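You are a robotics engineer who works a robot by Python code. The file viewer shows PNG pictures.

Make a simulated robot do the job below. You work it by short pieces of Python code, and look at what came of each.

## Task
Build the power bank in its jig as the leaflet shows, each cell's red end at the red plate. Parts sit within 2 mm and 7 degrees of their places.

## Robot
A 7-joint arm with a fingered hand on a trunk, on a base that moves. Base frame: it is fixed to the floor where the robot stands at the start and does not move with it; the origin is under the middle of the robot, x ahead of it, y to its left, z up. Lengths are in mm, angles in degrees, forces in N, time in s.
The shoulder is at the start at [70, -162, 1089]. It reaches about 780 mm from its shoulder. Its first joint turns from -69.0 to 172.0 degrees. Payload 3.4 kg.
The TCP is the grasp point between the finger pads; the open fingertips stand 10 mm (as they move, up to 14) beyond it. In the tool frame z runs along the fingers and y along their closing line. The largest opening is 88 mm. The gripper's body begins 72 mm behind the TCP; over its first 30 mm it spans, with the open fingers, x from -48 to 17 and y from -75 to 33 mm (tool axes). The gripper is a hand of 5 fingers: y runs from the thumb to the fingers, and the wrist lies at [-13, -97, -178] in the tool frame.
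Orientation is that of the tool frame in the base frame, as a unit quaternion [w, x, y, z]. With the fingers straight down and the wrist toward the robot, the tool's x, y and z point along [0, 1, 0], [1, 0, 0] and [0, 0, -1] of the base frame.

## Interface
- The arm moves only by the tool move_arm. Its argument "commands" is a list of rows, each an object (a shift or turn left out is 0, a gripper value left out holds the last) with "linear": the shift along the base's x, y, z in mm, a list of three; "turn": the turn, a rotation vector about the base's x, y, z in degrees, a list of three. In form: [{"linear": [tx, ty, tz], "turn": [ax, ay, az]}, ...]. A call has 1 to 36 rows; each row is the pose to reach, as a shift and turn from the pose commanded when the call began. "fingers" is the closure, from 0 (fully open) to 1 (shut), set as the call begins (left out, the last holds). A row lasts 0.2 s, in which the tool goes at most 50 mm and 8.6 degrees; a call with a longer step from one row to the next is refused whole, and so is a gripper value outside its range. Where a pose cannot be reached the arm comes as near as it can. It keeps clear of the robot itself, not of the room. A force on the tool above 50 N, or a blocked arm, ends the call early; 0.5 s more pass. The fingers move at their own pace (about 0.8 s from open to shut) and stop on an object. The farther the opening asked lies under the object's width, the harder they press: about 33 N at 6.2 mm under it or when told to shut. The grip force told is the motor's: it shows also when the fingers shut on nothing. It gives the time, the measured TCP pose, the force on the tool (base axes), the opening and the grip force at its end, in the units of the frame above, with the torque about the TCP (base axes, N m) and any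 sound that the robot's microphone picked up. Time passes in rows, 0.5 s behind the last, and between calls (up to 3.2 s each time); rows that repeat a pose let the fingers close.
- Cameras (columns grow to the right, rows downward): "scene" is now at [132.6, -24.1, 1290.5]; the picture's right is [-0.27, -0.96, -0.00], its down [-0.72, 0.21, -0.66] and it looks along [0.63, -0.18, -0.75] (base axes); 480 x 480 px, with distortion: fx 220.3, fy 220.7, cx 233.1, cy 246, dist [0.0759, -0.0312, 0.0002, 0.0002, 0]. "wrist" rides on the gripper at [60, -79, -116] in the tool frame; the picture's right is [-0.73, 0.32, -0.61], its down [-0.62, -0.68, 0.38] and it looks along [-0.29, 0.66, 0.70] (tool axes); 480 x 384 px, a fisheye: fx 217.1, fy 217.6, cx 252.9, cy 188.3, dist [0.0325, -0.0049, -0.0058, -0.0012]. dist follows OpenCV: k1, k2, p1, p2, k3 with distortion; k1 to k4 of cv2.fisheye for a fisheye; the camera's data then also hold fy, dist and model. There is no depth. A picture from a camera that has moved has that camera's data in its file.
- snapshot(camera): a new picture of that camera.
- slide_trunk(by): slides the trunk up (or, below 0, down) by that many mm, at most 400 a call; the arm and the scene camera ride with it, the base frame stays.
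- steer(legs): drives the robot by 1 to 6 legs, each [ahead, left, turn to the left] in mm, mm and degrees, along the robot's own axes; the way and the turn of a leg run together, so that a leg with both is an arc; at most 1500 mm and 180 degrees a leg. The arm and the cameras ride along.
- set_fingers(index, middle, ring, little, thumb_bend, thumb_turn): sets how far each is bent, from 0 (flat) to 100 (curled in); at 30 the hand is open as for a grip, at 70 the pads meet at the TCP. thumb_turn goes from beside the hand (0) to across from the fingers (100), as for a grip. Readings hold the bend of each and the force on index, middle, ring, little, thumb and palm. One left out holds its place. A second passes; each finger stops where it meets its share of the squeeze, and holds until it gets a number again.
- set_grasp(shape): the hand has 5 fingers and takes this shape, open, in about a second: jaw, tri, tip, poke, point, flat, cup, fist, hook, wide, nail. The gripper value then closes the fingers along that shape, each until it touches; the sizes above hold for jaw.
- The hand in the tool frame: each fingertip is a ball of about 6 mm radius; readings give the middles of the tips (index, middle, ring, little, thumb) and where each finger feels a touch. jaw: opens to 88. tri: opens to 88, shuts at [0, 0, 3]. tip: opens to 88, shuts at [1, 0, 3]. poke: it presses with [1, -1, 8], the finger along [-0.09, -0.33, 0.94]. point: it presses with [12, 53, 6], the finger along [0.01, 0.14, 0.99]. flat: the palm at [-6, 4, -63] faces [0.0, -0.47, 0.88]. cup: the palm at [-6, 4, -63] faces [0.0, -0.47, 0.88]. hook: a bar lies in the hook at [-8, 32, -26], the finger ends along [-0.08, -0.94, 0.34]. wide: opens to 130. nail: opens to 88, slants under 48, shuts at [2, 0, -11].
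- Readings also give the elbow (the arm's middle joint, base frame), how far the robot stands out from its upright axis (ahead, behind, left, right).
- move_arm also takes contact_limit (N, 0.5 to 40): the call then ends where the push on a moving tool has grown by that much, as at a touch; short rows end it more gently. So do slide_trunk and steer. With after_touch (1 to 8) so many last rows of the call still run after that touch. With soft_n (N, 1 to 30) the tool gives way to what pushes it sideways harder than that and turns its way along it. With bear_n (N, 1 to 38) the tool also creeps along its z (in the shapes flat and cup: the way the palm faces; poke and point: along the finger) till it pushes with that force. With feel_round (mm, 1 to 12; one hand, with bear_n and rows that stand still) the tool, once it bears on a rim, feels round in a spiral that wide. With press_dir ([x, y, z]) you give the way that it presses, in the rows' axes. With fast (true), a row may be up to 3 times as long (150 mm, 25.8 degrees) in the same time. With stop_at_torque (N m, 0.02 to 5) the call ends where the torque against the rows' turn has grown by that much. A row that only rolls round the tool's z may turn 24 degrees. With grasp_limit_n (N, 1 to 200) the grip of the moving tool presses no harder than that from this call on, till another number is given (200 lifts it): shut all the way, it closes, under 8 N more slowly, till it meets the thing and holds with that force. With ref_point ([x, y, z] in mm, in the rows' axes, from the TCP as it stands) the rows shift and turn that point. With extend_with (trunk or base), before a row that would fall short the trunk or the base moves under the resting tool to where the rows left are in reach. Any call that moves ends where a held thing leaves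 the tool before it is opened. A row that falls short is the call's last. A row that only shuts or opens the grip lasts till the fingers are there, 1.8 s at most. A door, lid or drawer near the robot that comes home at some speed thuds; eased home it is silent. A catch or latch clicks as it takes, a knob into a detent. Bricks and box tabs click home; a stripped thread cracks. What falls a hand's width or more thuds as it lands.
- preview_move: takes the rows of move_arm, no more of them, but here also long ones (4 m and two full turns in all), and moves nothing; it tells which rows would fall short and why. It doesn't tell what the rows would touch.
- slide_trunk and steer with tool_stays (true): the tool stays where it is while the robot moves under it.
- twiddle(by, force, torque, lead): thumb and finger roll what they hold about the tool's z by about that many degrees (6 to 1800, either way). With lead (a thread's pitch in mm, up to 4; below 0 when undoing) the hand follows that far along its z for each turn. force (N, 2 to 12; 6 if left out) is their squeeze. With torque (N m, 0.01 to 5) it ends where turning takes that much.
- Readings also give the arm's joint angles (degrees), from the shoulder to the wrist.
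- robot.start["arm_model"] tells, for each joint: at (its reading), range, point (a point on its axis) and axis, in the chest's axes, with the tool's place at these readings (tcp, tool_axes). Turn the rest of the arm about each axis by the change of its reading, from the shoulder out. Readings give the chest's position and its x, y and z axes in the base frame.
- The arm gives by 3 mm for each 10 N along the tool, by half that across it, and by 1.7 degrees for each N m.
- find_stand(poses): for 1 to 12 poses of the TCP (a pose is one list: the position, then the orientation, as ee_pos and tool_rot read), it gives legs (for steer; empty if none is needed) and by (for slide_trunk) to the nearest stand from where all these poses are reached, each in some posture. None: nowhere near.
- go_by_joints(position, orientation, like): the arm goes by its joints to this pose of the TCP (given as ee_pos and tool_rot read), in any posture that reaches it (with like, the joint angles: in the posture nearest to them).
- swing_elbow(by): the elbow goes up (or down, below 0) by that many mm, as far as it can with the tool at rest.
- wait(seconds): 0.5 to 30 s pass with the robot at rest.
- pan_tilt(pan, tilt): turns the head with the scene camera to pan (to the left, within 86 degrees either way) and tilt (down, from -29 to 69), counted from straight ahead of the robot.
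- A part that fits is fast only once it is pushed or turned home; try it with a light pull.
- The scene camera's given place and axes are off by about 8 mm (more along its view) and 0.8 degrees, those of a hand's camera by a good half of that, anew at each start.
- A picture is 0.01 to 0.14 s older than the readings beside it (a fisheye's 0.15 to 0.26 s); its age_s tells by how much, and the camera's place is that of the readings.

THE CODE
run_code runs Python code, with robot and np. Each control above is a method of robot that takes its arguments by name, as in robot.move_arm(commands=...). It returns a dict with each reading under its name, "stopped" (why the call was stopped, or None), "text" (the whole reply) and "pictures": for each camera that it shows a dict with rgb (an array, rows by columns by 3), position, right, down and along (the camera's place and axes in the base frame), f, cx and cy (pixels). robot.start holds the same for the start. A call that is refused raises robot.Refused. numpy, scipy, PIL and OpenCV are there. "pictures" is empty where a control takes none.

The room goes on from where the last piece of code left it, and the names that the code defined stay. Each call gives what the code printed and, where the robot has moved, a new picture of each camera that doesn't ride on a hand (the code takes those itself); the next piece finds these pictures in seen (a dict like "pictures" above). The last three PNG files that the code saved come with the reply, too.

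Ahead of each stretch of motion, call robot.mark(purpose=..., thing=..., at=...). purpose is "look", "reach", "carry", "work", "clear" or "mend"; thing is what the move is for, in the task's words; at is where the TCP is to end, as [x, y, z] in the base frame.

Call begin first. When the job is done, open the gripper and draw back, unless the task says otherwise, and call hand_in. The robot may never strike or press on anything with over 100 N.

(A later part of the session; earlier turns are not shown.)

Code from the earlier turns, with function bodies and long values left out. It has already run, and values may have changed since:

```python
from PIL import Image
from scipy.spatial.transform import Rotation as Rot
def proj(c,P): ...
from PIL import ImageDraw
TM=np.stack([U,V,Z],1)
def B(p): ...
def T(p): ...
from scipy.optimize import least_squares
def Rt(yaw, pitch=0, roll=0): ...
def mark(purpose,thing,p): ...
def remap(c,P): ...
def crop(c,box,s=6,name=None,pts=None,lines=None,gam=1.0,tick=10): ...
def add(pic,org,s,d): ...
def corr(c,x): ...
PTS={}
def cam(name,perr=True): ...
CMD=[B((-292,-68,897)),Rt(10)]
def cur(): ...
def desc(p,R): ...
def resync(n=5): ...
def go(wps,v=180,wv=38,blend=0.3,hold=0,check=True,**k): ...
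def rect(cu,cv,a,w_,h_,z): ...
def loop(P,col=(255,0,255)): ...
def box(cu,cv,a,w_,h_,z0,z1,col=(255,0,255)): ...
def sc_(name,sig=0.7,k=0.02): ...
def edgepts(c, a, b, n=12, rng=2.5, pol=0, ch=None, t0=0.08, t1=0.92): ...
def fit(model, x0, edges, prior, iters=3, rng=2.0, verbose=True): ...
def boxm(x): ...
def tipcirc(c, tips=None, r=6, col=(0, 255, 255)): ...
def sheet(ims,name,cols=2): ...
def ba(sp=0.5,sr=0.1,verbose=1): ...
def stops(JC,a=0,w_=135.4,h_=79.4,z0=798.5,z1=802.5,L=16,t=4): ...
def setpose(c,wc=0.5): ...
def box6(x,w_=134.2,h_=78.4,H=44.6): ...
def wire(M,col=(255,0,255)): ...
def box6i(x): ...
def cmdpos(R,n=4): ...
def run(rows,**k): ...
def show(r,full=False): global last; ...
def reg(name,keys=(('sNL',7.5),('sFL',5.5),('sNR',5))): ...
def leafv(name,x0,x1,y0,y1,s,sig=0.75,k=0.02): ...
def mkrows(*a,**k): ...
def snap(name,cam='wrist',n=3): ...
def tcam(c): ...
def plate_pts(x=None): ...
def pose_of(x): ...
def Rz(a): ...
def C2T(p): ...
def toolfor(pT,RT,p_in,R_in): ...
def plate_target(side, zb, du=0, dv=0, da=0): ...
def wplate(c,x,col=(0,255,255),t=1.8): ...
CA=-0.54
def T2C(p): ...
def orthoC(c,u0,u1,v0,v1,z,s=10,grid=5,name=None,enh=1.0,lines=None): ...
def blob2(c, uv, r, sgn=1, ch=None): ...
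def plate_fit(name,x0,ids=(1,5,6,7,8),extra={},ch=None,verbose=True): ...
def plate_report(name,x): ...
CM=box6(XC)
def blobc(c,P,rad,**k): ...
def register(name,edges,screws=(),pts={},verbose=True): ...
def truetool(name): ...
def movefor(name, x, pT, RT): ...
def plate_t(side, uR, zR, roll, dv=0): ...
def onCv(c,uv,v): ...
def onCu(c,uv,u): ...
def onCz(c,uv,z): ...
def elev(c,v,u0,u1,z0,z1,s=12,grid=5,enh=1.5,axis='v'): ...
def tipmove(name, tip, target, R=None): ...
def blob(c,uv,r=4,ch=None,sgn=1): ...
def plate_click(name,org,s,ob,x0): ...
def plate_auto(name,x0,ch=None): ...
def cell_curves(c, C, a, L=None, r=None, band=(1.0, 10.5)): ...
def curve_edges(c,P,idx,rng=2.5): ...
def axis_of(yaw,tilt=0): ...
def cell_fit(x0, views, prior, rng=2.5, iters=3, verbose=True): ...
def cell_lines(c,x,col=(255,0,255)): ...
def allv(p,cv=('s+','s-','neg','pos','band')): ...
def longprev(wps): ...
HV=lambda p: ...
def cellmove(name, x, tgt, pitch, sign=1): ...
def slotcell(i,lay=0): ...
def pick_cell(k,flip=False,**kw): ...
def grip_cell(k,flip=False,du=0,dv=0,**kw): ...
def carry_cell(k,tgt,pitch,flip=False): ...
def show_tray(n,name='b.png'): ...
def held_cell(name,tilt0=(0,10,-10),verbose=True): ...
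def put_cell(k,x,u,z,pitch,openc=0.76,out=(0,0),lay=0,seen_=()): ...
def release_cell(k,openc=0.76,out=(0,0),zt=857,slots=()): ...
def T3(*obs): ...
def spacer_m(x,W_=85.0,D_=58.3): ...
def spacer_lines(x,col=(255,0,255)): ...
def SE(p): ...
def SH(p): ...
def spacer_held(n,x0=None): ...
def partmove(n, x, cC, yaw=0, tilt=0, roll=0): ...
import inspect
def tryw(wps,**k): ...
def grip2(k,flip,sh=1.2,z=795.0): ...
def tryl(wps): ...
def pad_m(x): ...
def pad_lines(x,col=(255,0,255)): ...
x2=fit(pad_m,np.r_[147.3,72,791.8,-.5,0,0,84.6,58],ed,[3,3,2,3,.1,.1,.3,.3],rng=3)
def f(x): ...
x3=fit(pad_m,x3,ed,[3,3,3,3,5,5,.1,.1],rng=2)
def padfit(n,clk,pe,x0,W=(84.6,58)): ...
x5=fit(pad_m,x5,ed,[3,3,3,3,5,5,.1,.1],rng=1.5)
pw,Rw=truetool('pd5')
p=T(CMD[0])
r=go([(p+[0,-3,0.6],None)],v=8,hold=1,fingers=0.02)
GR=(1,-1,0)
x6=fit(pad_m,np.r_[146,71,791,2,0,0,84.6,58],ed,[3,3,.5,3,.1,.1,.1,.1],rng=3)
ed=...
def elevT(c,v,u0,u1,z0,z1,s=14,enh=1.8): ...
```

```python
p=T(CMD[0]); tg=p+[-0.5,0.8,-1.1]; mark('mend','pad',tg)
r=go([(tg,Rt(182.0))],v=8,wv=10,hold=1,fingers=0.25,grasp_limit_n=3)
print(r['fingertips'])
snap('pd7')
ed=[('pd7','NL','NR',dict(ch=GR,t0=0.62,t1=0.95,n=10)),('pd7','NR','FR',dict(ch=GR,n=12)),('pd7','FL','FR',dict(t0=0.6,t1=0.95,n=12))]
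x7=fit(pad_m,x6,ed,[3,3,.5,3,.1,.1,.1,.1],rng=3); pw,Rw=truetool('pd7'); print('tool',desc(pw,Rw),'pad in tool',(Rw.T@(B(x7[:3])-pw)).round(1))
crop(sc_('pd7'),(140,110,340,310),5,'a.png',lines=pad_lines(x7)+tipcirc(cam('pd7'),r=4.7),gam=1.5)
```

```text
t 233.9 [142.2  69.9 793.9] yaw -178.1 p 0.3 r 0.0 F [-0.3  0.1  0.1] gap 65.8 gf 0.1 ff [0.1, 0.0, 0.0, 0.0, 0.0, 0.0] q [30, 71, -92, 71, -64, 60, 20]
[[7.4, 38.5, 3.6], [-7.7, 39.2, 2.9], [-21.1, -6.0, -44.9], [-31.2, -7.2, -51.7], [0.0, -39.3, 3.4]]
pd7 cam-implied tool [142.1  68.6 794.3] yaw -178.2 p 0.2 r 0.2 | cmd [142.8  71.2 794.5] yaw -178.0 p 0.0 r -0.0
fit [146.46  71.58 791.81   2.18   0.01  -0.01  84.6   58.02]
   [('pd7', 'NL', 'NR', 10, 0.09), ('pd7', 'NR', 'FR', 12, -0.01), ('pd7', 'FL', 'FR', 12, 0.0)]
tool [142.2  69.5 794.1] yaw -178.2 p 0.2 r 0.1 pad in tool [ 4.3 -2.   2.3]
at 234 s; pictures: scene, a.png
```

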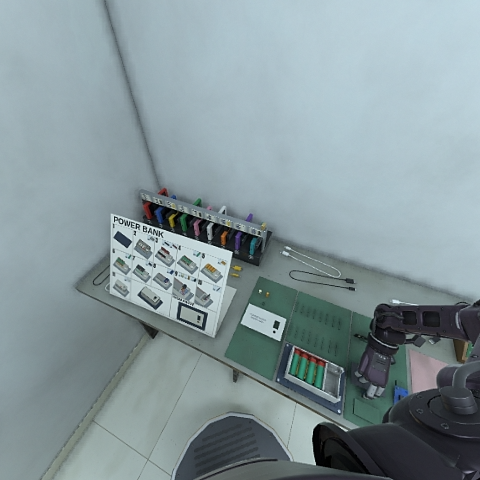

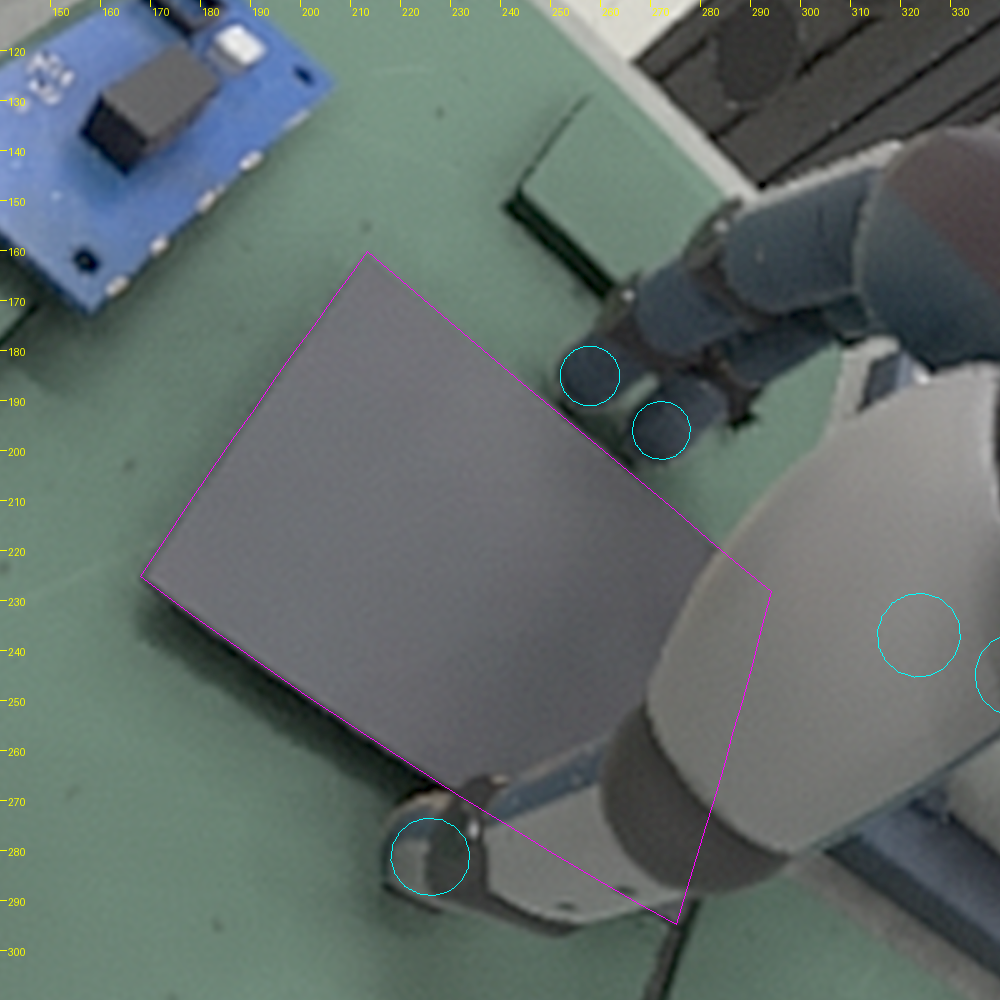

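```python
p=T(CMD[0])
r=go([(p+[0,1.5,0.4],None)],v=10,hold=3,fingers=0.42,grasp_limit_n=3)
print(r['fingertips'])
snap('pd8')
ed=[('pd8','NL','NR',dict(ch=GR,t0=0.66,t1=0.95,n=10)),('pd8','NR','FR',dict(ch=GR,n=12)),('pd8','FL','FR',dict(t0=0.62,t1=0.95,n=12))]
x8=fit(pad_m,x7,ed,[3,3,1,3,2,2,.1,.1],rng=3); pw,Rw=truetool('pd8'); print('tool',desc(pw,Rw),'pad in tool',(Rw.T@(B(x8[:3])-pw)).round(1))
crop(sc_('pd8'),(140,110,340,310),5,'a.png',lines=pad_lines(x8)+tipcirc(cam('pd8'),r=4.7),gam=1.5)
```

```text
t 235.7 [142.3  72.1 794.7] yaw -178.1 p 0.3 r 0.0 F [0.2 0.3 0.3] gap 55.3 gf 2.7 ff [1.0, 1.7, 0.0, 0.1, 2.7, 0.0] q [30, 71, -92, 70, -64, 61, 20]
    mean force: [0.13, -0.14, 0.08]
    touch: [[6.7, 29.5, 2.6], [-7.5, 28.7, 3.3], -, -, [0.2, -28.8, 2.9]]
[[8.0, 33.4, 3.2], [-7.9, 33.2, 3.0], [-21.0, -5.0, -50.8], [-29.6, -6.0, -54.8], [0.2, -33.9, 3.2]]
pd8 cam-implied tool [142.5  70.2 795. ] yaw -178.3 p 0.1 r 0.2 | cmd [142.8  72.7 794.9] yaw -178.0 p 0.0 r -0.0
fit [146.46  71.49 791.9    1.62   0.49  -0.48  84.6   58.02]
   [('pd8', 'NL', 'NR', 10, 0.04), ('pd8', 'NR', 'FR', 12, 0.0), ('pd8', 'FL', 'FR', 12, -0.0)]
tool [142.4  71.4 794.8] yaw -178.2 p 0.2 r 0.1 pad in tool [4.  0.  2.9]
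at 236 s; pictures: scene, a.png
```

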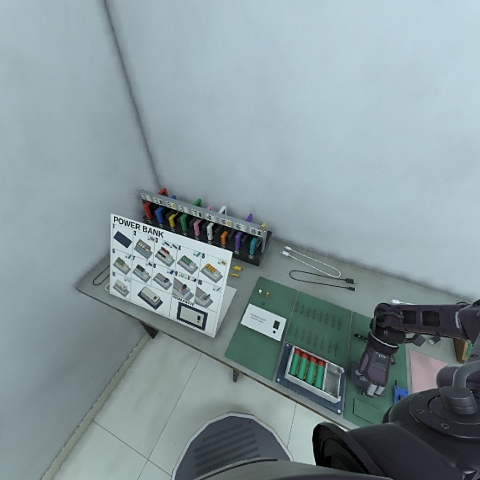

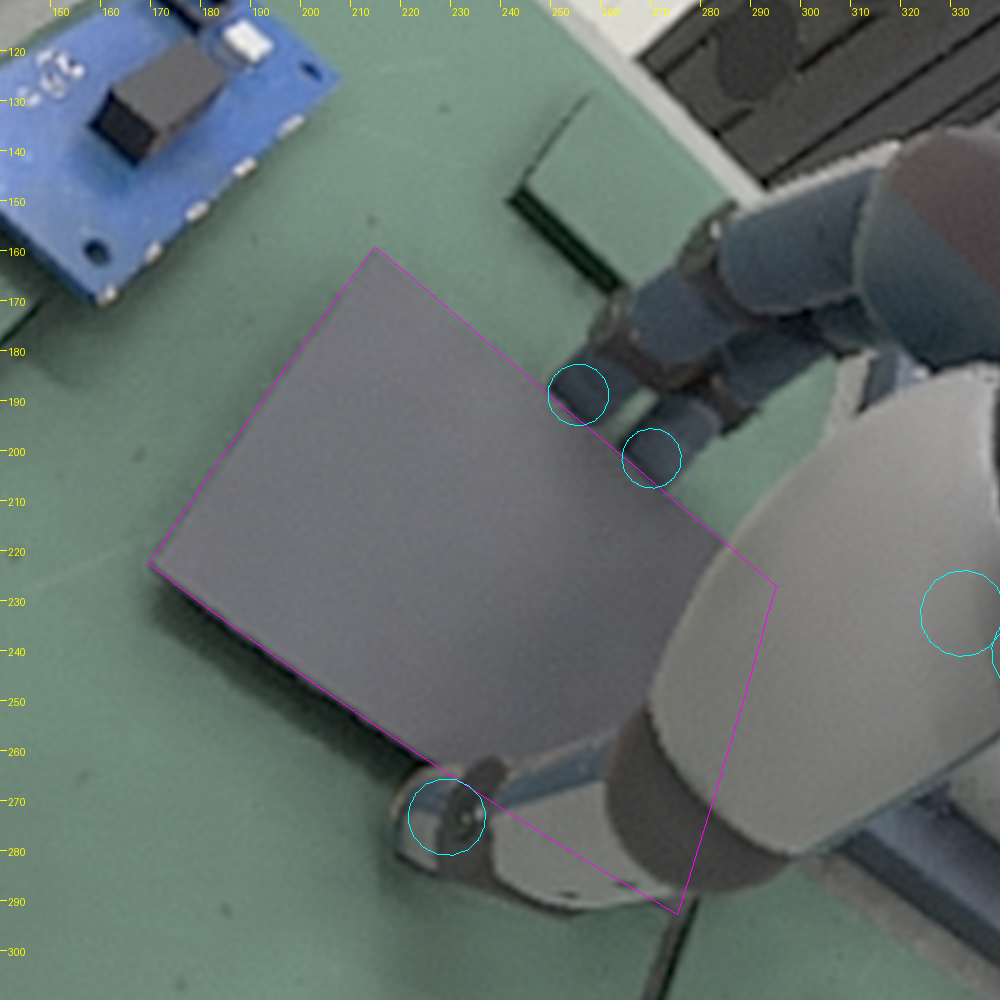

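```python
p=T(CMD[0]); mark('carry','pad',C2T([-23,0,843]))
r=go([(p+[0,0,8],None,25),(p+[-2,-1,24],None,45)],blend=0.1)
print(r['fingertips'])
def pad_held(n,prev_=None,rng=3):
    pw,Rw=truetool(n); q,Rq=prev_
    x0=np.r_[T(pw+Rw@q),Rot.from_matrix(TM.T@Rw@Rq).as_euler('ZYX',degrees=True),84.6,58]
    ed=[(n,'NL','NR',dict(ch=PCH,t0=0.66,t1=0.95,n=10)),(n,'NL','NR',dict(ch=PCH,t0=0.22,t1=0.32,n=3)),(n,'NR','FR',dict(ch=PCH,n=12)),(n,'FL','FR',dict(ch=PCH,t0=0.62,t1=0.95,n=12))]
    x=fit(pad_m,x0,ed,[2,1,1,2,4,1.5,.1,.1],rng=rng)
    q=Rw.T@(B(x[:3])-pw); Rq=Rw.T@TM@Rot.from_euler('ZYX',x[3:6],degrees=True).as_matrix()
    print('in tool',q.round(1),'case',{k:T2C(v).round(1).tolist() for k,v in pad_m(x).items() if k[0]!='b'},'centre',T2C(x[:3]).round(1))
    return x,(q,Rq)
pw,Rw=truetool('pd8'); HP=(Rw.T@(B(x8[:3])-pw),Rw.T@TM@Rot.from_euler('ZYX',x8[3:6],degrees=True).as_matrix())
PCH=GR
snap('pd9'); x9,HP9=pad_held('pd9',HP)
crop(sc_('pd9'),(140,110,340,310),5,'a.png',lines=pad_lines(x9)+tipcirc(cam('pd9'),r=4.7),gam=1.5)
```

```text
t 236.9 [139.6  69.9 819.7] yaw -178.1 p 0.3 r 0.2 F [-0.6  0.5 -0.3] gap 55.3 gf 2.8 ff [1.0, 1.7, 0.0, 0.0, 2.7, 0.0] q [32, 75, -92, 78, -66, 61, 23]
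    touch: [[7.8, 29.3, 3.5], [-7.6, 27.3, 3.1], -, -, [-0.2, -28.8, 3.4]]
[[8.0, 33.4, 3.2], [-7.9, 33.2, 3.0], [-21.0, -5.0, -50.8], [-29.6, -6.0, -54.8], [0.2, -33.9, 3.2]]
pd9 cam-implied tool [138.9  70.  820. ] yaw -178.2 p 0.3 r 0.3 | cmd [140.8  71.7 818.9] yaw -178.0 p 0.0 r -0.0
fit [143.32  70.56 816.88   1.71   1.81  -1.1   84.6   58.01]
   [('pd9', 'NL', 'NR', 10, -0.0), ('pd9', 'NL', 'NR', 3, 0.06), ('pd9', 'NR', 'FR', 12, 0.02), ('pd9', 'FL', 'FR', 3, -0.12)]
in tool [ 3.9 -0.4  2.9] case {'NL': [99.5, 27.2, 818.8], 'NR': [184.0, 30.5, 816.1], 'FR': [181.7, 88.4, 815.0], 'FL': [97.2, 85.1, 817.7]} centre [140.6  57.8 816.9]
at 237 s; pictures: scene, a.png
```

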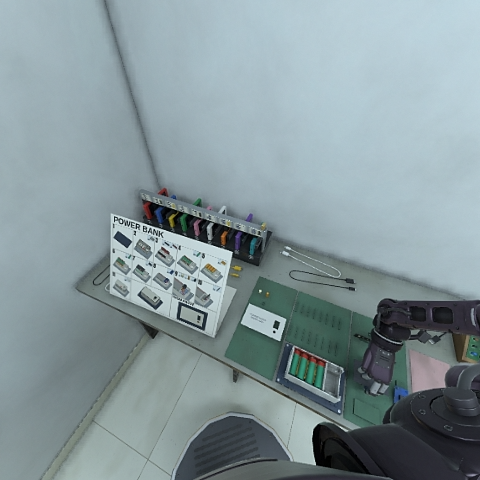

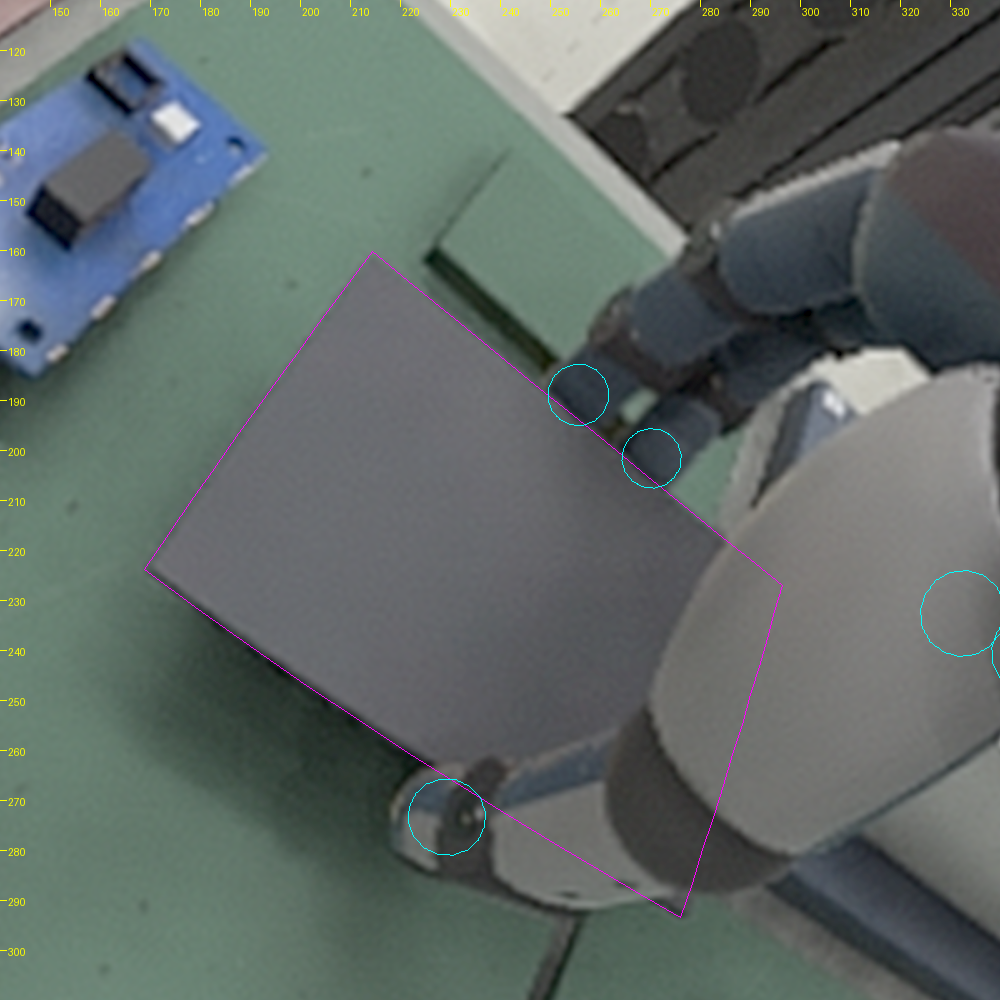

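```python
p=T(CMD[0])
wa=partmove('pd9',x9,[125,52,858],1.5,2)
wb=partmove('pd9',x9,[10,4,861],0,9)
wc=partmove('pd9',x9,[-20.5,0,853],0,11)
mark('carry','pad',wc[0])
r=go([(p+[0,0,22],None,70),(*wa,100),(*wb,130),(*wc,50)],v=130,wv=20,blend=0.3)
snap('pd10')
crop(sc_('pd10'),(110,110,340,340),4.5,'a.png',lines=wire(CM,(0,255,255)),gam=1.5)
print(list(CM), {k:T2C(CM[k]).round(1).tolist() for k in CM}); print({k:np.round(v,1).tolist() for k,v in PTS.items()})
```

```text
t 240.2 [-22.5  14.6 856. ] yaw 179.9 p 1.6 r -9.2 F [-0.5 -0.4 -0.1] gap 55.3 gf 3.0 ff [1.0, 1.7, 0.0, 0.1, 2.6, 0.0] q [36, 72, -87, 104, -77, 54, 52]
    touch: [[6.7, 29.1, 2.4], [-8.1, 27.9, 2.9], -, -, [0.3, -29.2, 3.4]]
pd10 cam-implied tool [-23.4  14.9 856.6] yaw 179.8 p 1.8 r -9.2 | cmd [-20.4  15.5 855.6] yaw 179.7 p 1.2 r -9.2
['bNL', 'tNL', 'bNR', 'tNR', 'bFR', 'tFR', 'bFL', 'tFL', 'iNL', 'iNR', 'iFR', 'iFL'] {'bNL': [-67.0, -39.0, 791.9], 'tNL': [-67.0, -39.0, 836.5], 'bNR': [67.0, -39.0, 791.9], 'tNR': [67.0, -39.0, 836.5], 'bFR': [67.0, 39.0, 791.9], 'tFR': [67.0, 39.0, 836.5], 'bFL': [-67.0, 39.0, 791.9], 'tFL': [-67.0, 39.0, 836.5], 'iNL': [-64.7, -36.7, 836.5], 'iNR': [64.7, -36.7, 836.5], 'iFR': [64.7, 36.7, 836.5], 'iFL': [-64.7, 36.7, 836.5]}
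{'bNL': [-243.9, -32.5, 782.3], 'bNR': [-111.4, -43.0, 788.5], 'but': [-187.7, 204.4, 801.9], 'cFL': [-239.9, 47.1, 824.8], 'cFR': [-104.7, 38.4, 826.1], 'cNL': [-243.9, -32.5, 827.6], 'cNR': [-109.7, -39.8, 827.9], 'lFL': [-235.3, 145.3, 793.3], 'lFR': [-100.7, 143.7, 793.8], 'lH': [-126.9, 85.2, 793.3], 'lNL': [-235.8, 66.5, 791.5], 'lNR': [-101.2, 65.1, 792.6], 'led': [-215.5, 207.1, 795.4], 'm1NL': [-244.3, -41.0, 782.1], 'm1NR': [-93.0, -42.3, 782.1], 'm3FL': [98.4, 271.3, 782.1], 'm3FR': [250.2, 270.8, 782.1], 'm3NL': [96.0, -44.1, 781.9], 'm3NR': [248.5, -45.2, 782.2], 'pFL': [103.5, 21.1, 792.0], 'pFR': [190.9, 21.5, 791.2], 'pNL': [103.8, -36.6, 790.9], 'pNR': [189.3, -38.0, 791.5], 'sFL': [-77.8, 64.6, 792.8], 'sFR': [82.8, 63.2, 792.8], 'sNL': [-78.3, -35.6, 792.8], 'sNR': [82.0, -37.0, 792.8], 'm1FL': [-242.0, 275.0, 782.1], 'r1': [-223.3, 166.9, 812.2], 'r2': [-201.0, 166.6, 812.3], 'r3': [-178.6, 166.8, 812.0], 'r4': [-156.3, 166.3, 812.3], 'r5': [-223.3, 167.7, 792.2], 'r6': [-201.1, 167.5, 792.3], 'r7': [-178.9, 166.7, 792.8], 'r8': [-156.8, 166.0, 793.2], 'rBL': [-234.5, 166.5, 785.2], 'rBR': [-145.1, 167.5, 783.7], 'rTL': [-235.0, 170.1, 821.9], 'rTR': [-144.5, 168.3, 822.0], 'k1': [117.8, 209.0, 811.1], 'k2': [139.8, 208.5, 811.5], 'k3': [162.0, 208.1, 811.7], 'k4': [184.1, 207.0, 812.7], 'k5': [117.7, 209.5, 791.7], 'k6': [139.9, 209.0, 791.7], 'k7': [161.5, 208.2, 792.9], 'k8': [184.7, 209.3, 791.7], 'pdot': [118.0, 184.0, 794.6], 'tFL': [-63.7, 53.9, 836.8], 'tNR': [69.0, -24.8, 837.2]}
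at 240 s; pictures: scene, a.png
```

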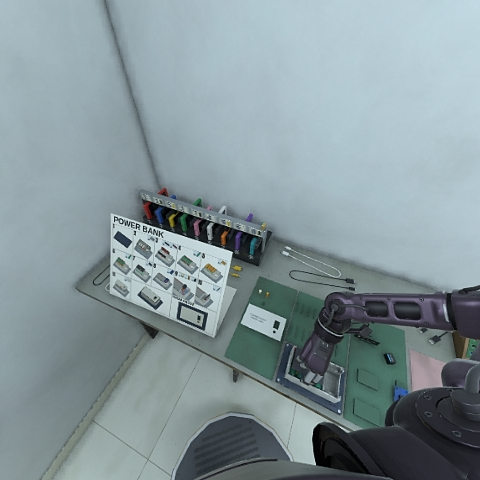

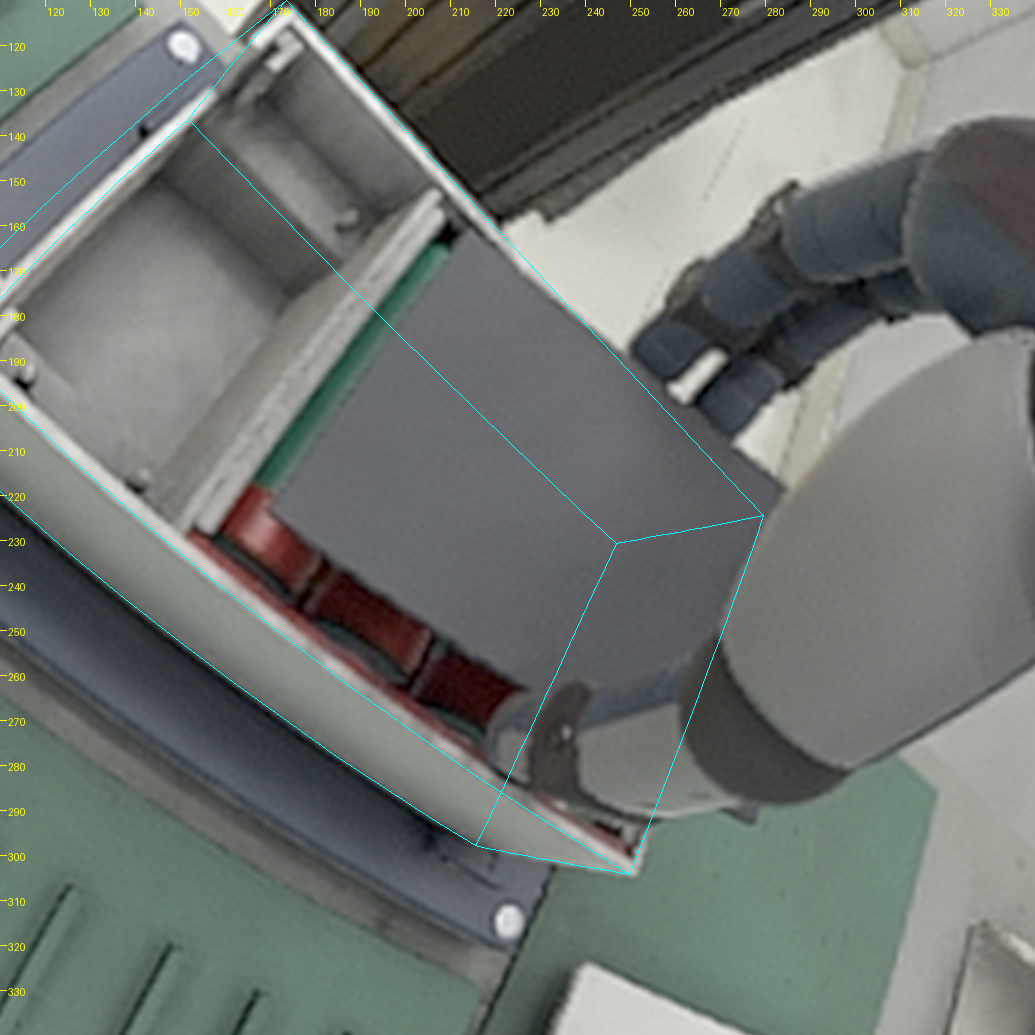

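```python
G180b=[('tNL','tNR',dict(t0=0.66,t1=0.95,n=8)),('bFL','bFR',dict(t0=0.1,t1=0.8)),('tNR','tFR',dict(t0=0.35,t1=0.9)),('iNL','iNR',dict(t0=0.72,t1=0.9,n=5)),('iFL','iFR',dict(t0=0.3,t1=0.9)),('tFL','bFL',dict(t0=0.1,t1=0.7,n=5))]
register('pd10',G180b,('sNR','sFL','sFR'))
def pad_held(n,prev_,rng=1.5):
    pw,Rw=truetool(n); q,Rq=prev_
    x0=np.r_[T(pw+Rw@q),Rot.from_matrix(TM.T@Rw@Rq).as_euler('ZYX',degrees=True),84.6,58]
    ed=[(n,'NL','NR',dict(t0=0.66,t1=0.92,n=10)),(n,'NL','NR',dict(t0=0.05,t1=0.25,n=4)),(n,'NR','FR',dict(ch=GR,n=12,t0=0.1,t1=0.75)),(n,'FL','FR',dict(t0=0.55,t1=0.85,n=12))]
    x=fit(pad_m,x0,ed,[1,1,0.6,1,2,1,.1,.1],rng=rng)
    q=Rw.T@(B(x[:3])-pw); Rq=Rw.T@TM@Rot.from_euler('ZYX',x[3:6],degrees=True).as_matrix()
    print('in tool',q.round(1),'case',{k:T2C(v).round(1).tolist() for k,v in pad_m(x).items() if k[0]!='b'},'centre',T2C(x[:3]).round(1))
    return x,(q,Rq)
x10,HP10=pad_held('pd10',HP9)
crop(sc_('pd10'),(110,110,310,330),5,'a.png',lines=wire(CM,(0,255,255))+pad_lines(x10),gam=1.5)
```

```text
pd10 reg [-0.51 -1.3  -0.29  0.11  0.09 -0.05] ['sNR', 'sFL', 'sFR'] n 44 rms 0.33 tool [-21.4  14.6 856.2] yaw 179.8 p 1.8 r -9.1
fit [-17.82  14.81 852.58  -0.62  11.38   0.93  84.6   57.99]
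   [('pd10', 'NL', 'NR', 10, 0.12), ('pd10', 'NL', 'NR', 2, -0.04), ('pd10', 'NR', 'FR', 12, -0.09), ('pd10', 'FL', 'FR', 12, -0.01)]
in tool [ 4.1 -0.2  3. ] case {'NL': [-61.6, -28.4, 860.5], 'NR': [21.4, -28.5, 843.8], 'FR': [21.6, 29.5, 844.7], 'FL': [-61.3, 29.6, 861.4]} centre [-20.    0.5 852.6]
at 240 s; pictures: a.png
```

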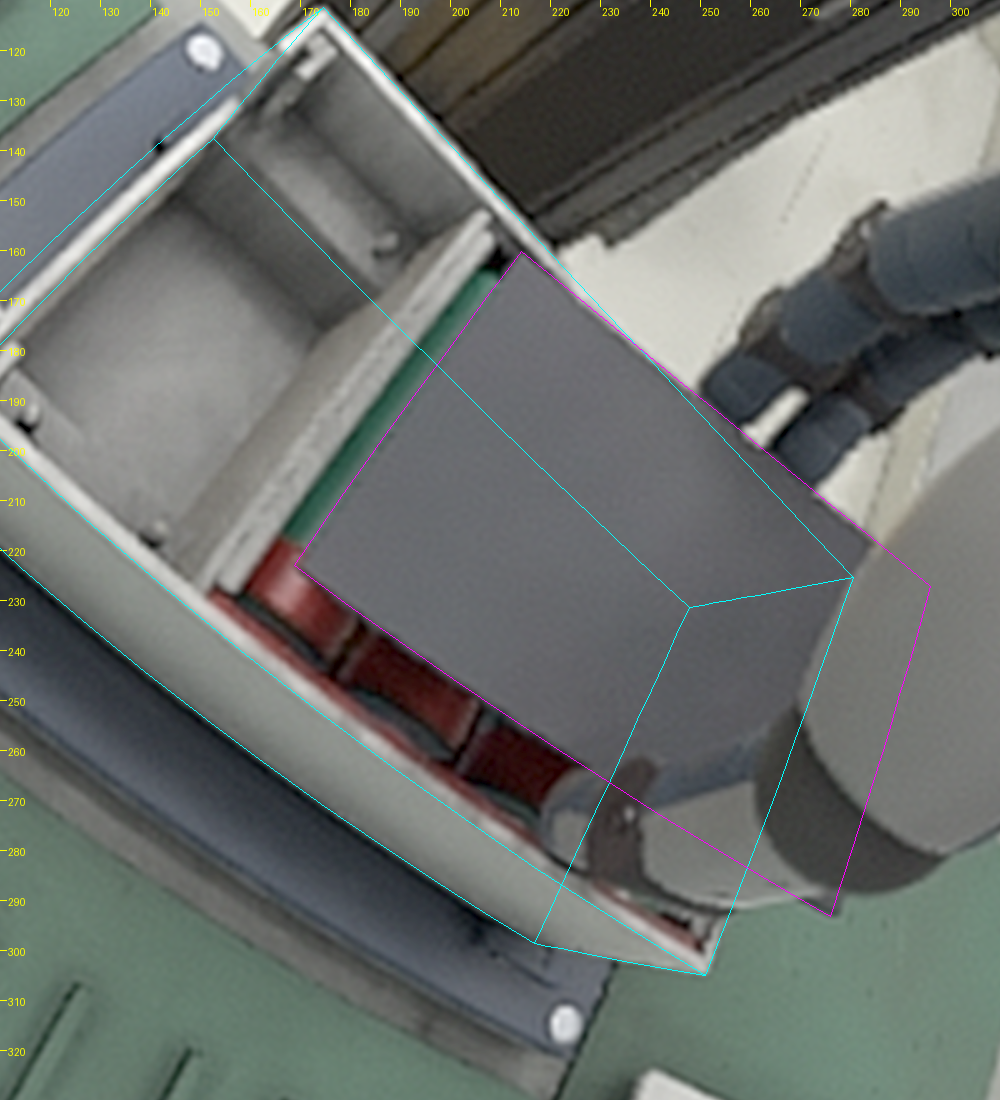

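```python
w1=partmove('pd10',x10,[-19.9,0,844.3],0,11.0,0.3)
w2=partmove('pd10',x10,[-18.9,0,843.0],0,11.0,0.3)
mark('carry','pad',w2[0])
r=go([w1,w2],v=18,wv=10,blend=0,contact_limit=2.5)
snap('pd11'); register('pd11',G180b,('sNR','sFL','sFR'))
x11,HP11=pad_held('pd11',HP10)
crop(sc_('pd11'),(110,110,310,330),5,'a.png',lines=wire(CM,(0,255,255))+pad_lines(x11),gam=1.5)
```

```text
t 241.2 [-19.3  15.6 846. ] yaw 179.8 p 1.2 r -8.5 F [-0.4  0.2 -0.3] gap 55.3 gf 3.3 ff [0.9, 1.7, 0.0, 0.1, 2.6, 0.0] q [36, 71, -87, 102, -77, 54, 51]
    touch: [[7.2, 29.2, 3.7], [-8.1, 28.5, 2.9], -, -, [0.0, -28.4, 3.2]]
pd11 cam-implied tool [-21.1  13.7 846.3] yaw 179.7 p 1.3 r -8.5 | cmd [-19.3  15.  846. ] yaw 179.8 p 0.5 r -8.8
pd11 reg [ 1.24 -0.5  -0.31  0.16  0.01  0.  ] ['sFL', 'sFR'] n 44 rms 0.41 tool [-20.6  14.5 847.3] yaw 179.7 p 1.3 r -8.6
fit [-17.54  14.68 843.78  -0.71  10.6    0.32  84.6   58.  ]
   [('pd11', 'NL', 'NR', 10, -0.05), ('pd11', 'NL', 'NR', 2, 0.04), ('pd11', 'NR', 'FR', 9, -0.01), ('pd11', 'FL', 'FR', 12, -0.02)]
in tool [ 3.6 -0.1  3. ] case {'NL': [-61.4, -28.5, 851.4], 'NR': [21.8, -28.7, 835.8], 'FR': [22.0, 29.3, 836.2], 'FL': [-61.2, 29.5, 851.7]} centre [-19.7   0.4 843.8]
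at 241 s; pictures: scene, a.png
```

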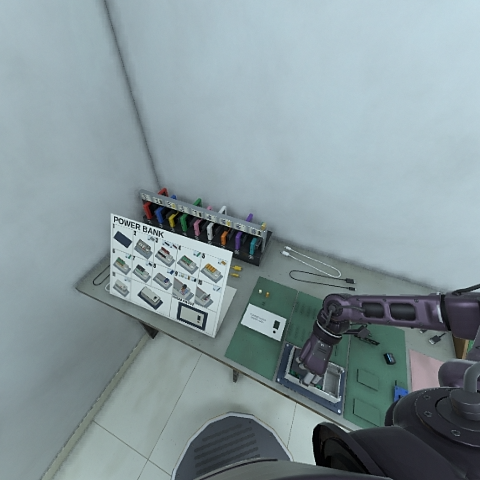

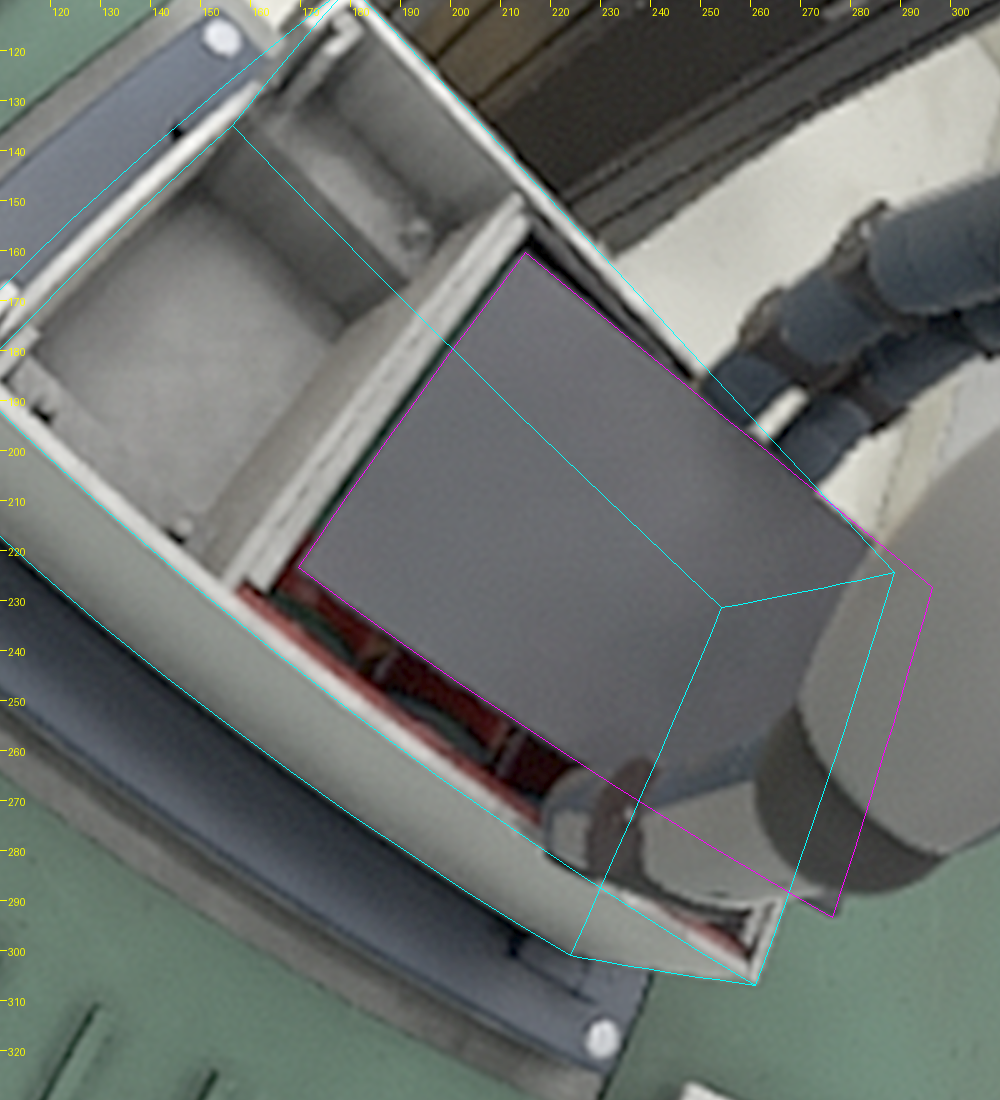

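```python
w2=partmove('pd11',x11,[-18.8,0,841.6],0,10.4,0.3)
mark('carry','pad',w2[0])
r=go([w2],v=10,wv=10,blend=0,contact_limit=2)
snap('pd12'); register('pd12',G180b,('sNR','sFL','sFR'))
x12,HP12=pad_held('pd12',HP11)
crop(sc_('pd12'),(140,130,300,320),6,'a.png',gam=1.5)
```

```text
t 242.2 [-19.9  15.3 845.6] yaw 179.8 p 1.2 r -8.5 F [-0.3  0.9  1. ] gap 55.7 gf 3.0 ff [2.4, 1.6, 0.0, 0.0, 2.7, 0.1] q [36, 71, -87, 101, -77, 54, 51]
    touch: [[9.1, 32.5, 7.4], [-8.3, 26.8, 4.0], -, -, [-0.2, -30.0, 2.8]]
    stopped in row 2: the force on the tool changed by as much as was asked; the commanded pose now lies on the row's line, as far along as the tool got
    cmd [-19.3  15.  845.9] yaw 179.8 p 0.5 r -8.8
pd12 cam-implied tool [-20.5  14.  844.9] yaw 179.8 p 1.2 r -8.4 | cmd [-19.3  15.  845.9] yaw 179.8 p 0.5 r -8.8
pd12 reg [ 0.18 -0.85 -0.05  0.14  0.04 -0.05] ['sFL', 'sFR'] n 43 rms 0.29 tool [-19.7  14.4 845.6] yaw 179.7 p 1.3 r -8.5
fit [-16.64  14.66 842.13  -0.52   9.99   0.21  84.6   58.  ]
   [('pd12', 'NL', 'NR', 10, -0.02), ('pd12', 'NL', 'NR', 2, -0.09), ('pd12', 'NR', 'FR', 0, None), ('pd12', 'FL', 'FR', 12, -0.03)]
in tool [ 3.6 -0.2  3. ] case {'NL': [-60.5, -28.6, 849.4], 'NR': [22.9, -28.6, 834.7], 'FR': [22.9, 29.4, 834.9], 'FL': [-60.4, 29.4, 849.6]} centre [-18.8   0.4 842.1]
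at 242 s; pictures: scene, a.png
```

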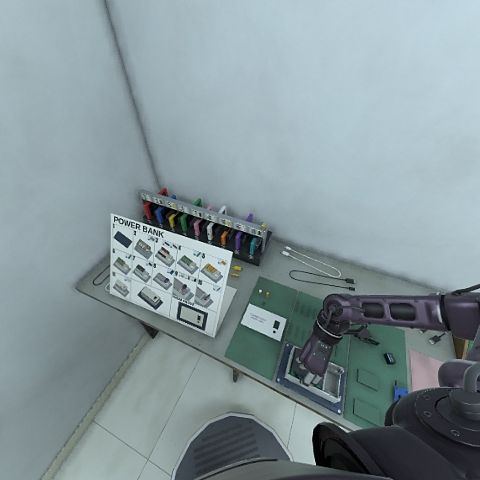

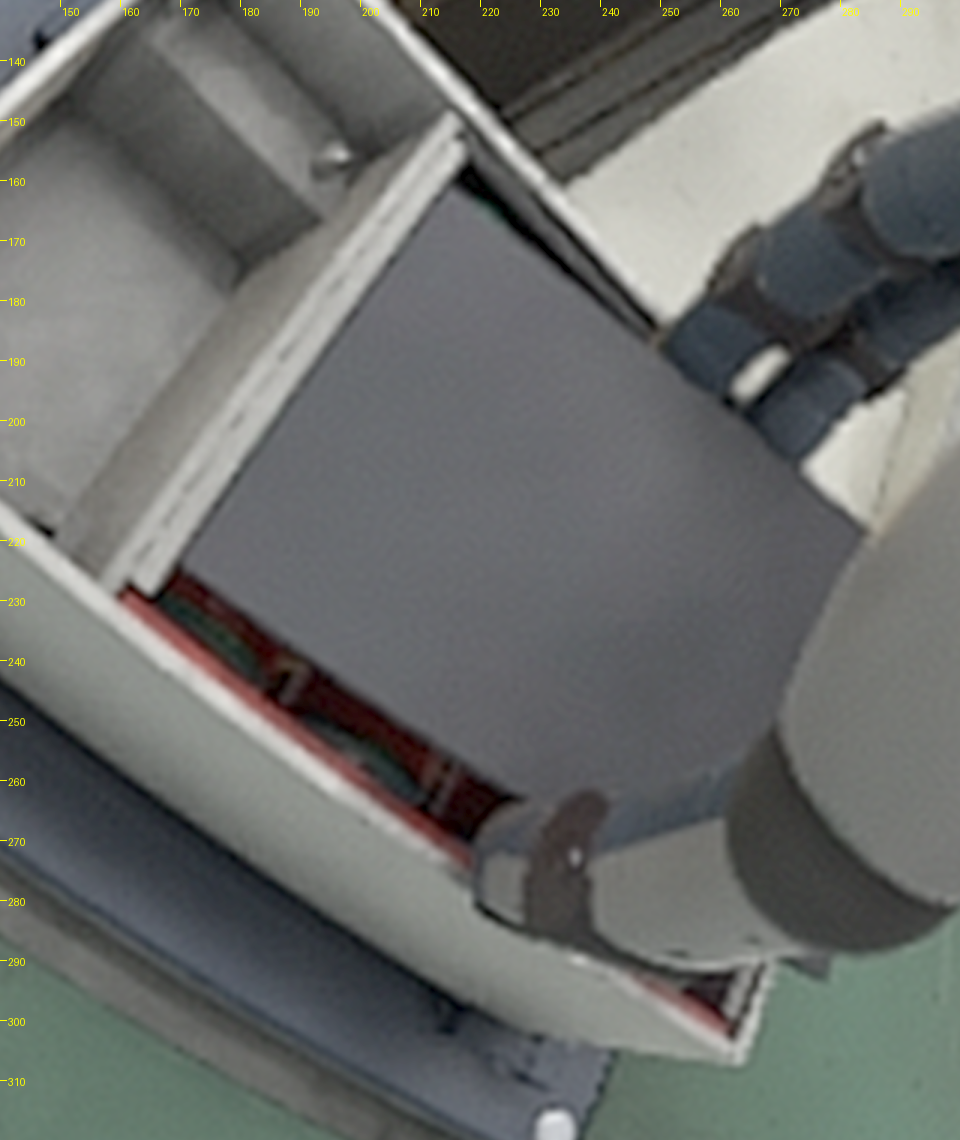

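```python
p=T(CMD[0]); mark('clear','pad',p+[4,0,24])
r=run([{'linear':[0,0,0.5]}]*2,fingers=0.27)
r=go([(p+[1,0,8],None,50),(p+[5,0,24],None,80)],blend=0.1)
snap('pd13'); register('pd13',G180b,('sNR','sFL','sFR'))
xz=np.r_[C2T([-19.4,0,834.4]),CA,0,0,84.6,58]
crop(sc_('pd13'),(120,120,300,320),5.5,'a.png',gam=1.5)
crop(sc_('pd13'),(120,120,300,320),5.5,'b.png',gam=1.5,lines=pad_lines(xz)+wire(CM,(0,255,255)))
```

```text
t 243.9 [-18.8  15.9 848.4] yaw 179.8 p 1.1 r -8.3 F [-0.3  3.8 -0.1] gap 63.1 gf 0.1 ff [3.0, 0.1, 0.0, 0.1, 0.0, 0.0] q [36, 71, -87, 101, -76, 55, 51]
    touch: [[11.4, 39.7, 9.2], -, -, -, -]
t 245.5 [-14.1  15.  870. ] yaw 179.7 p 1.0 r -8.3 F [ 0.2  0.6 -0.2] gap 63.5 gf 0.0 ff [0.1, 0.0, 0.0, 0.0, 0.0, 0.0] q [37, 74, -86, 106, -76, 56, 52]
pd13 cam-implied tool [-15.1  13.7 869.3] yaw 179.8 p 0.7 r -8.3 | cmd [-14.3  15.  869.9] yaw 179.8 p 0.5 r -8.8
pd13 reg [-0.37 -1.26 -0.73  0.12 -0.08  0.11] ['sNR', 'sFL', 'sFR'] n 54 rms 0.63 tool [-13.6  14.3 870.4] yaw 179.7 p 0.9 r -8.5
at 246 s; pictures: scene, a.png, b.png
```

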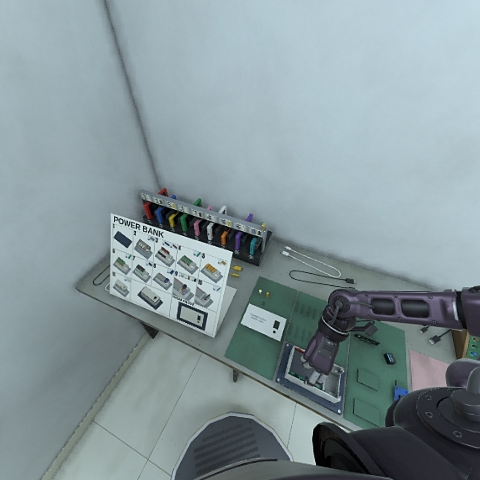

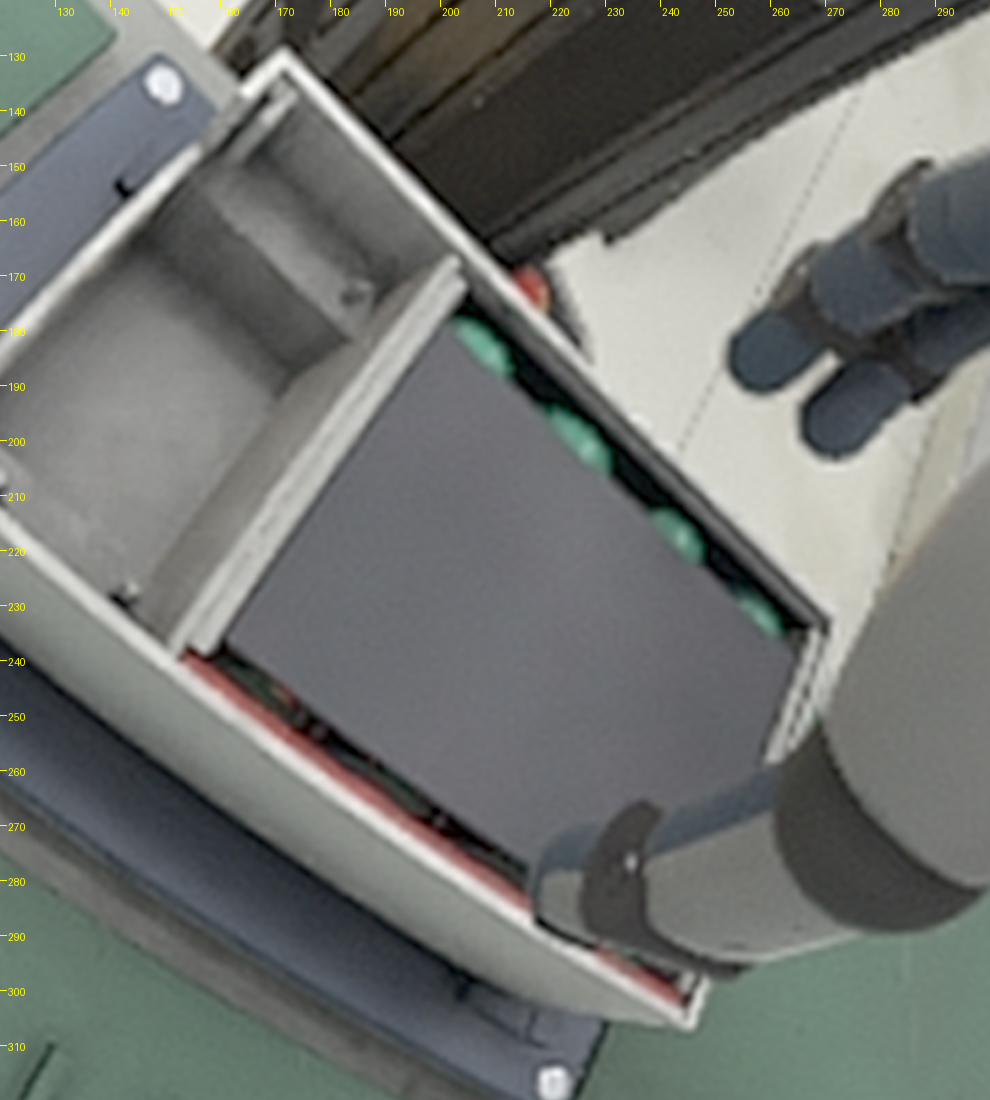

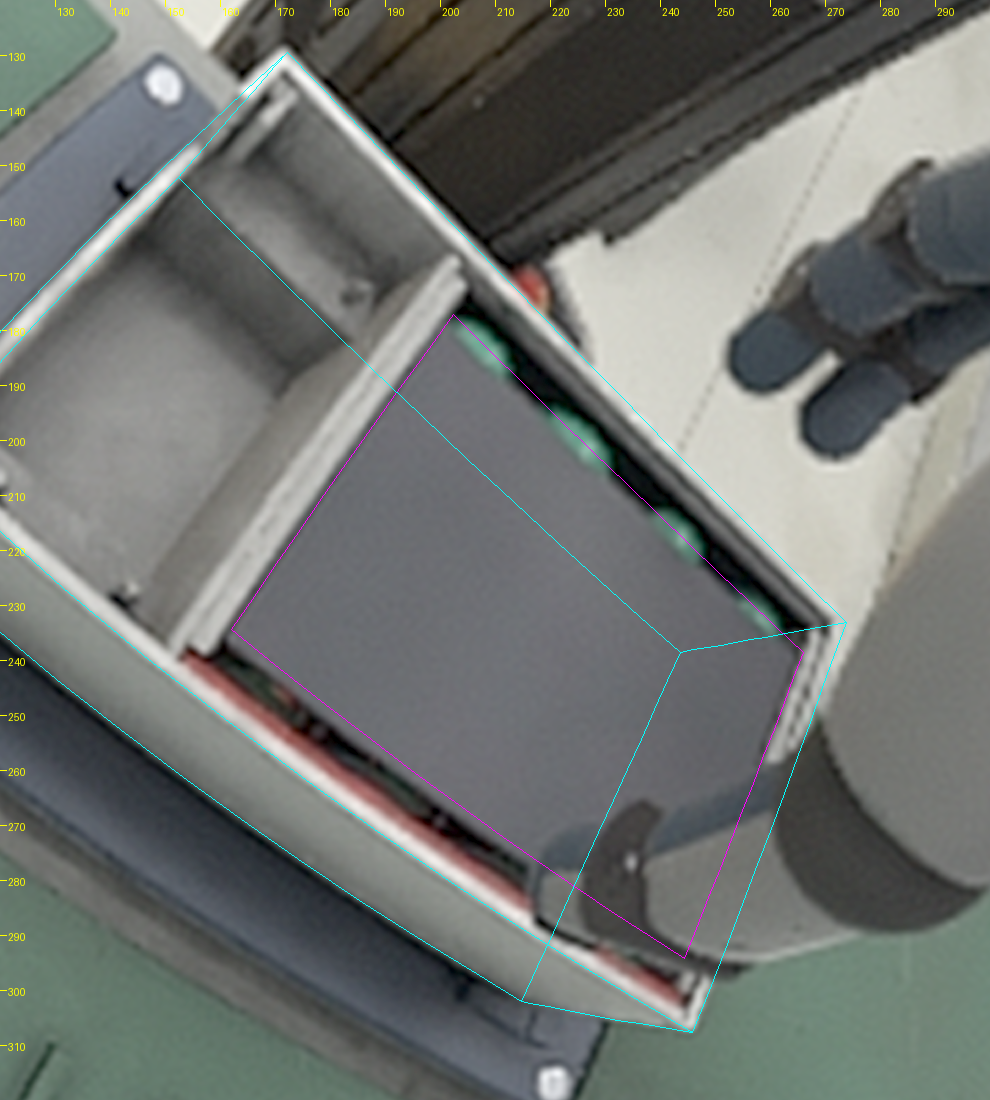

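```python
n='pd13'
ed=[(n,'NL','NR',dict(t0=0.05,t1=0.95,n=30)),(n,'NR','FR',dict(n=12)),(n,'FL','FR',dict(t0=0.45,t1=0.9,n=12)),(n,'NL','FL',dict(t0=0.03,t1=0.3,n=6))]
x=fit(pad_m,xz+[0,1,0,0,0,0,0,0],ed,[2,2,.5,2,1,.3,.3,.5],rng=2); print(T2C(x[:3]).round(2),x[3]-CA)
sheet([orthoC(sc_('pd13'),-72,72,-44,44,834.4,s=8,enh=1.6,lines=None)],'a.png',1)
ims=[orthoC(sc_(n),20,72,-42,42,818,s=7,enh=1.6) for n in ('pd13','pd12','oH','dH','oB','k5','sp3','oE')]
sheet(ims,'b.png',4)
```

```text
fit [-16.42  15.56 834.62  -0.54   1.5   -0.05  84.68  58.28]
   [('pd13', 'NL', 'NR', 18, -0.01), ('pd13', 'NR', 'FR', 12, -0.0), ('pd13', 'FL', 'FR', 12, -0.01), ('pd13', 'NL', 'FL', 6, 0.01)]
[-18.58   1.28 834.62] 0.0039423734142639555
at 246 s; pictures: a.png, b.png
```

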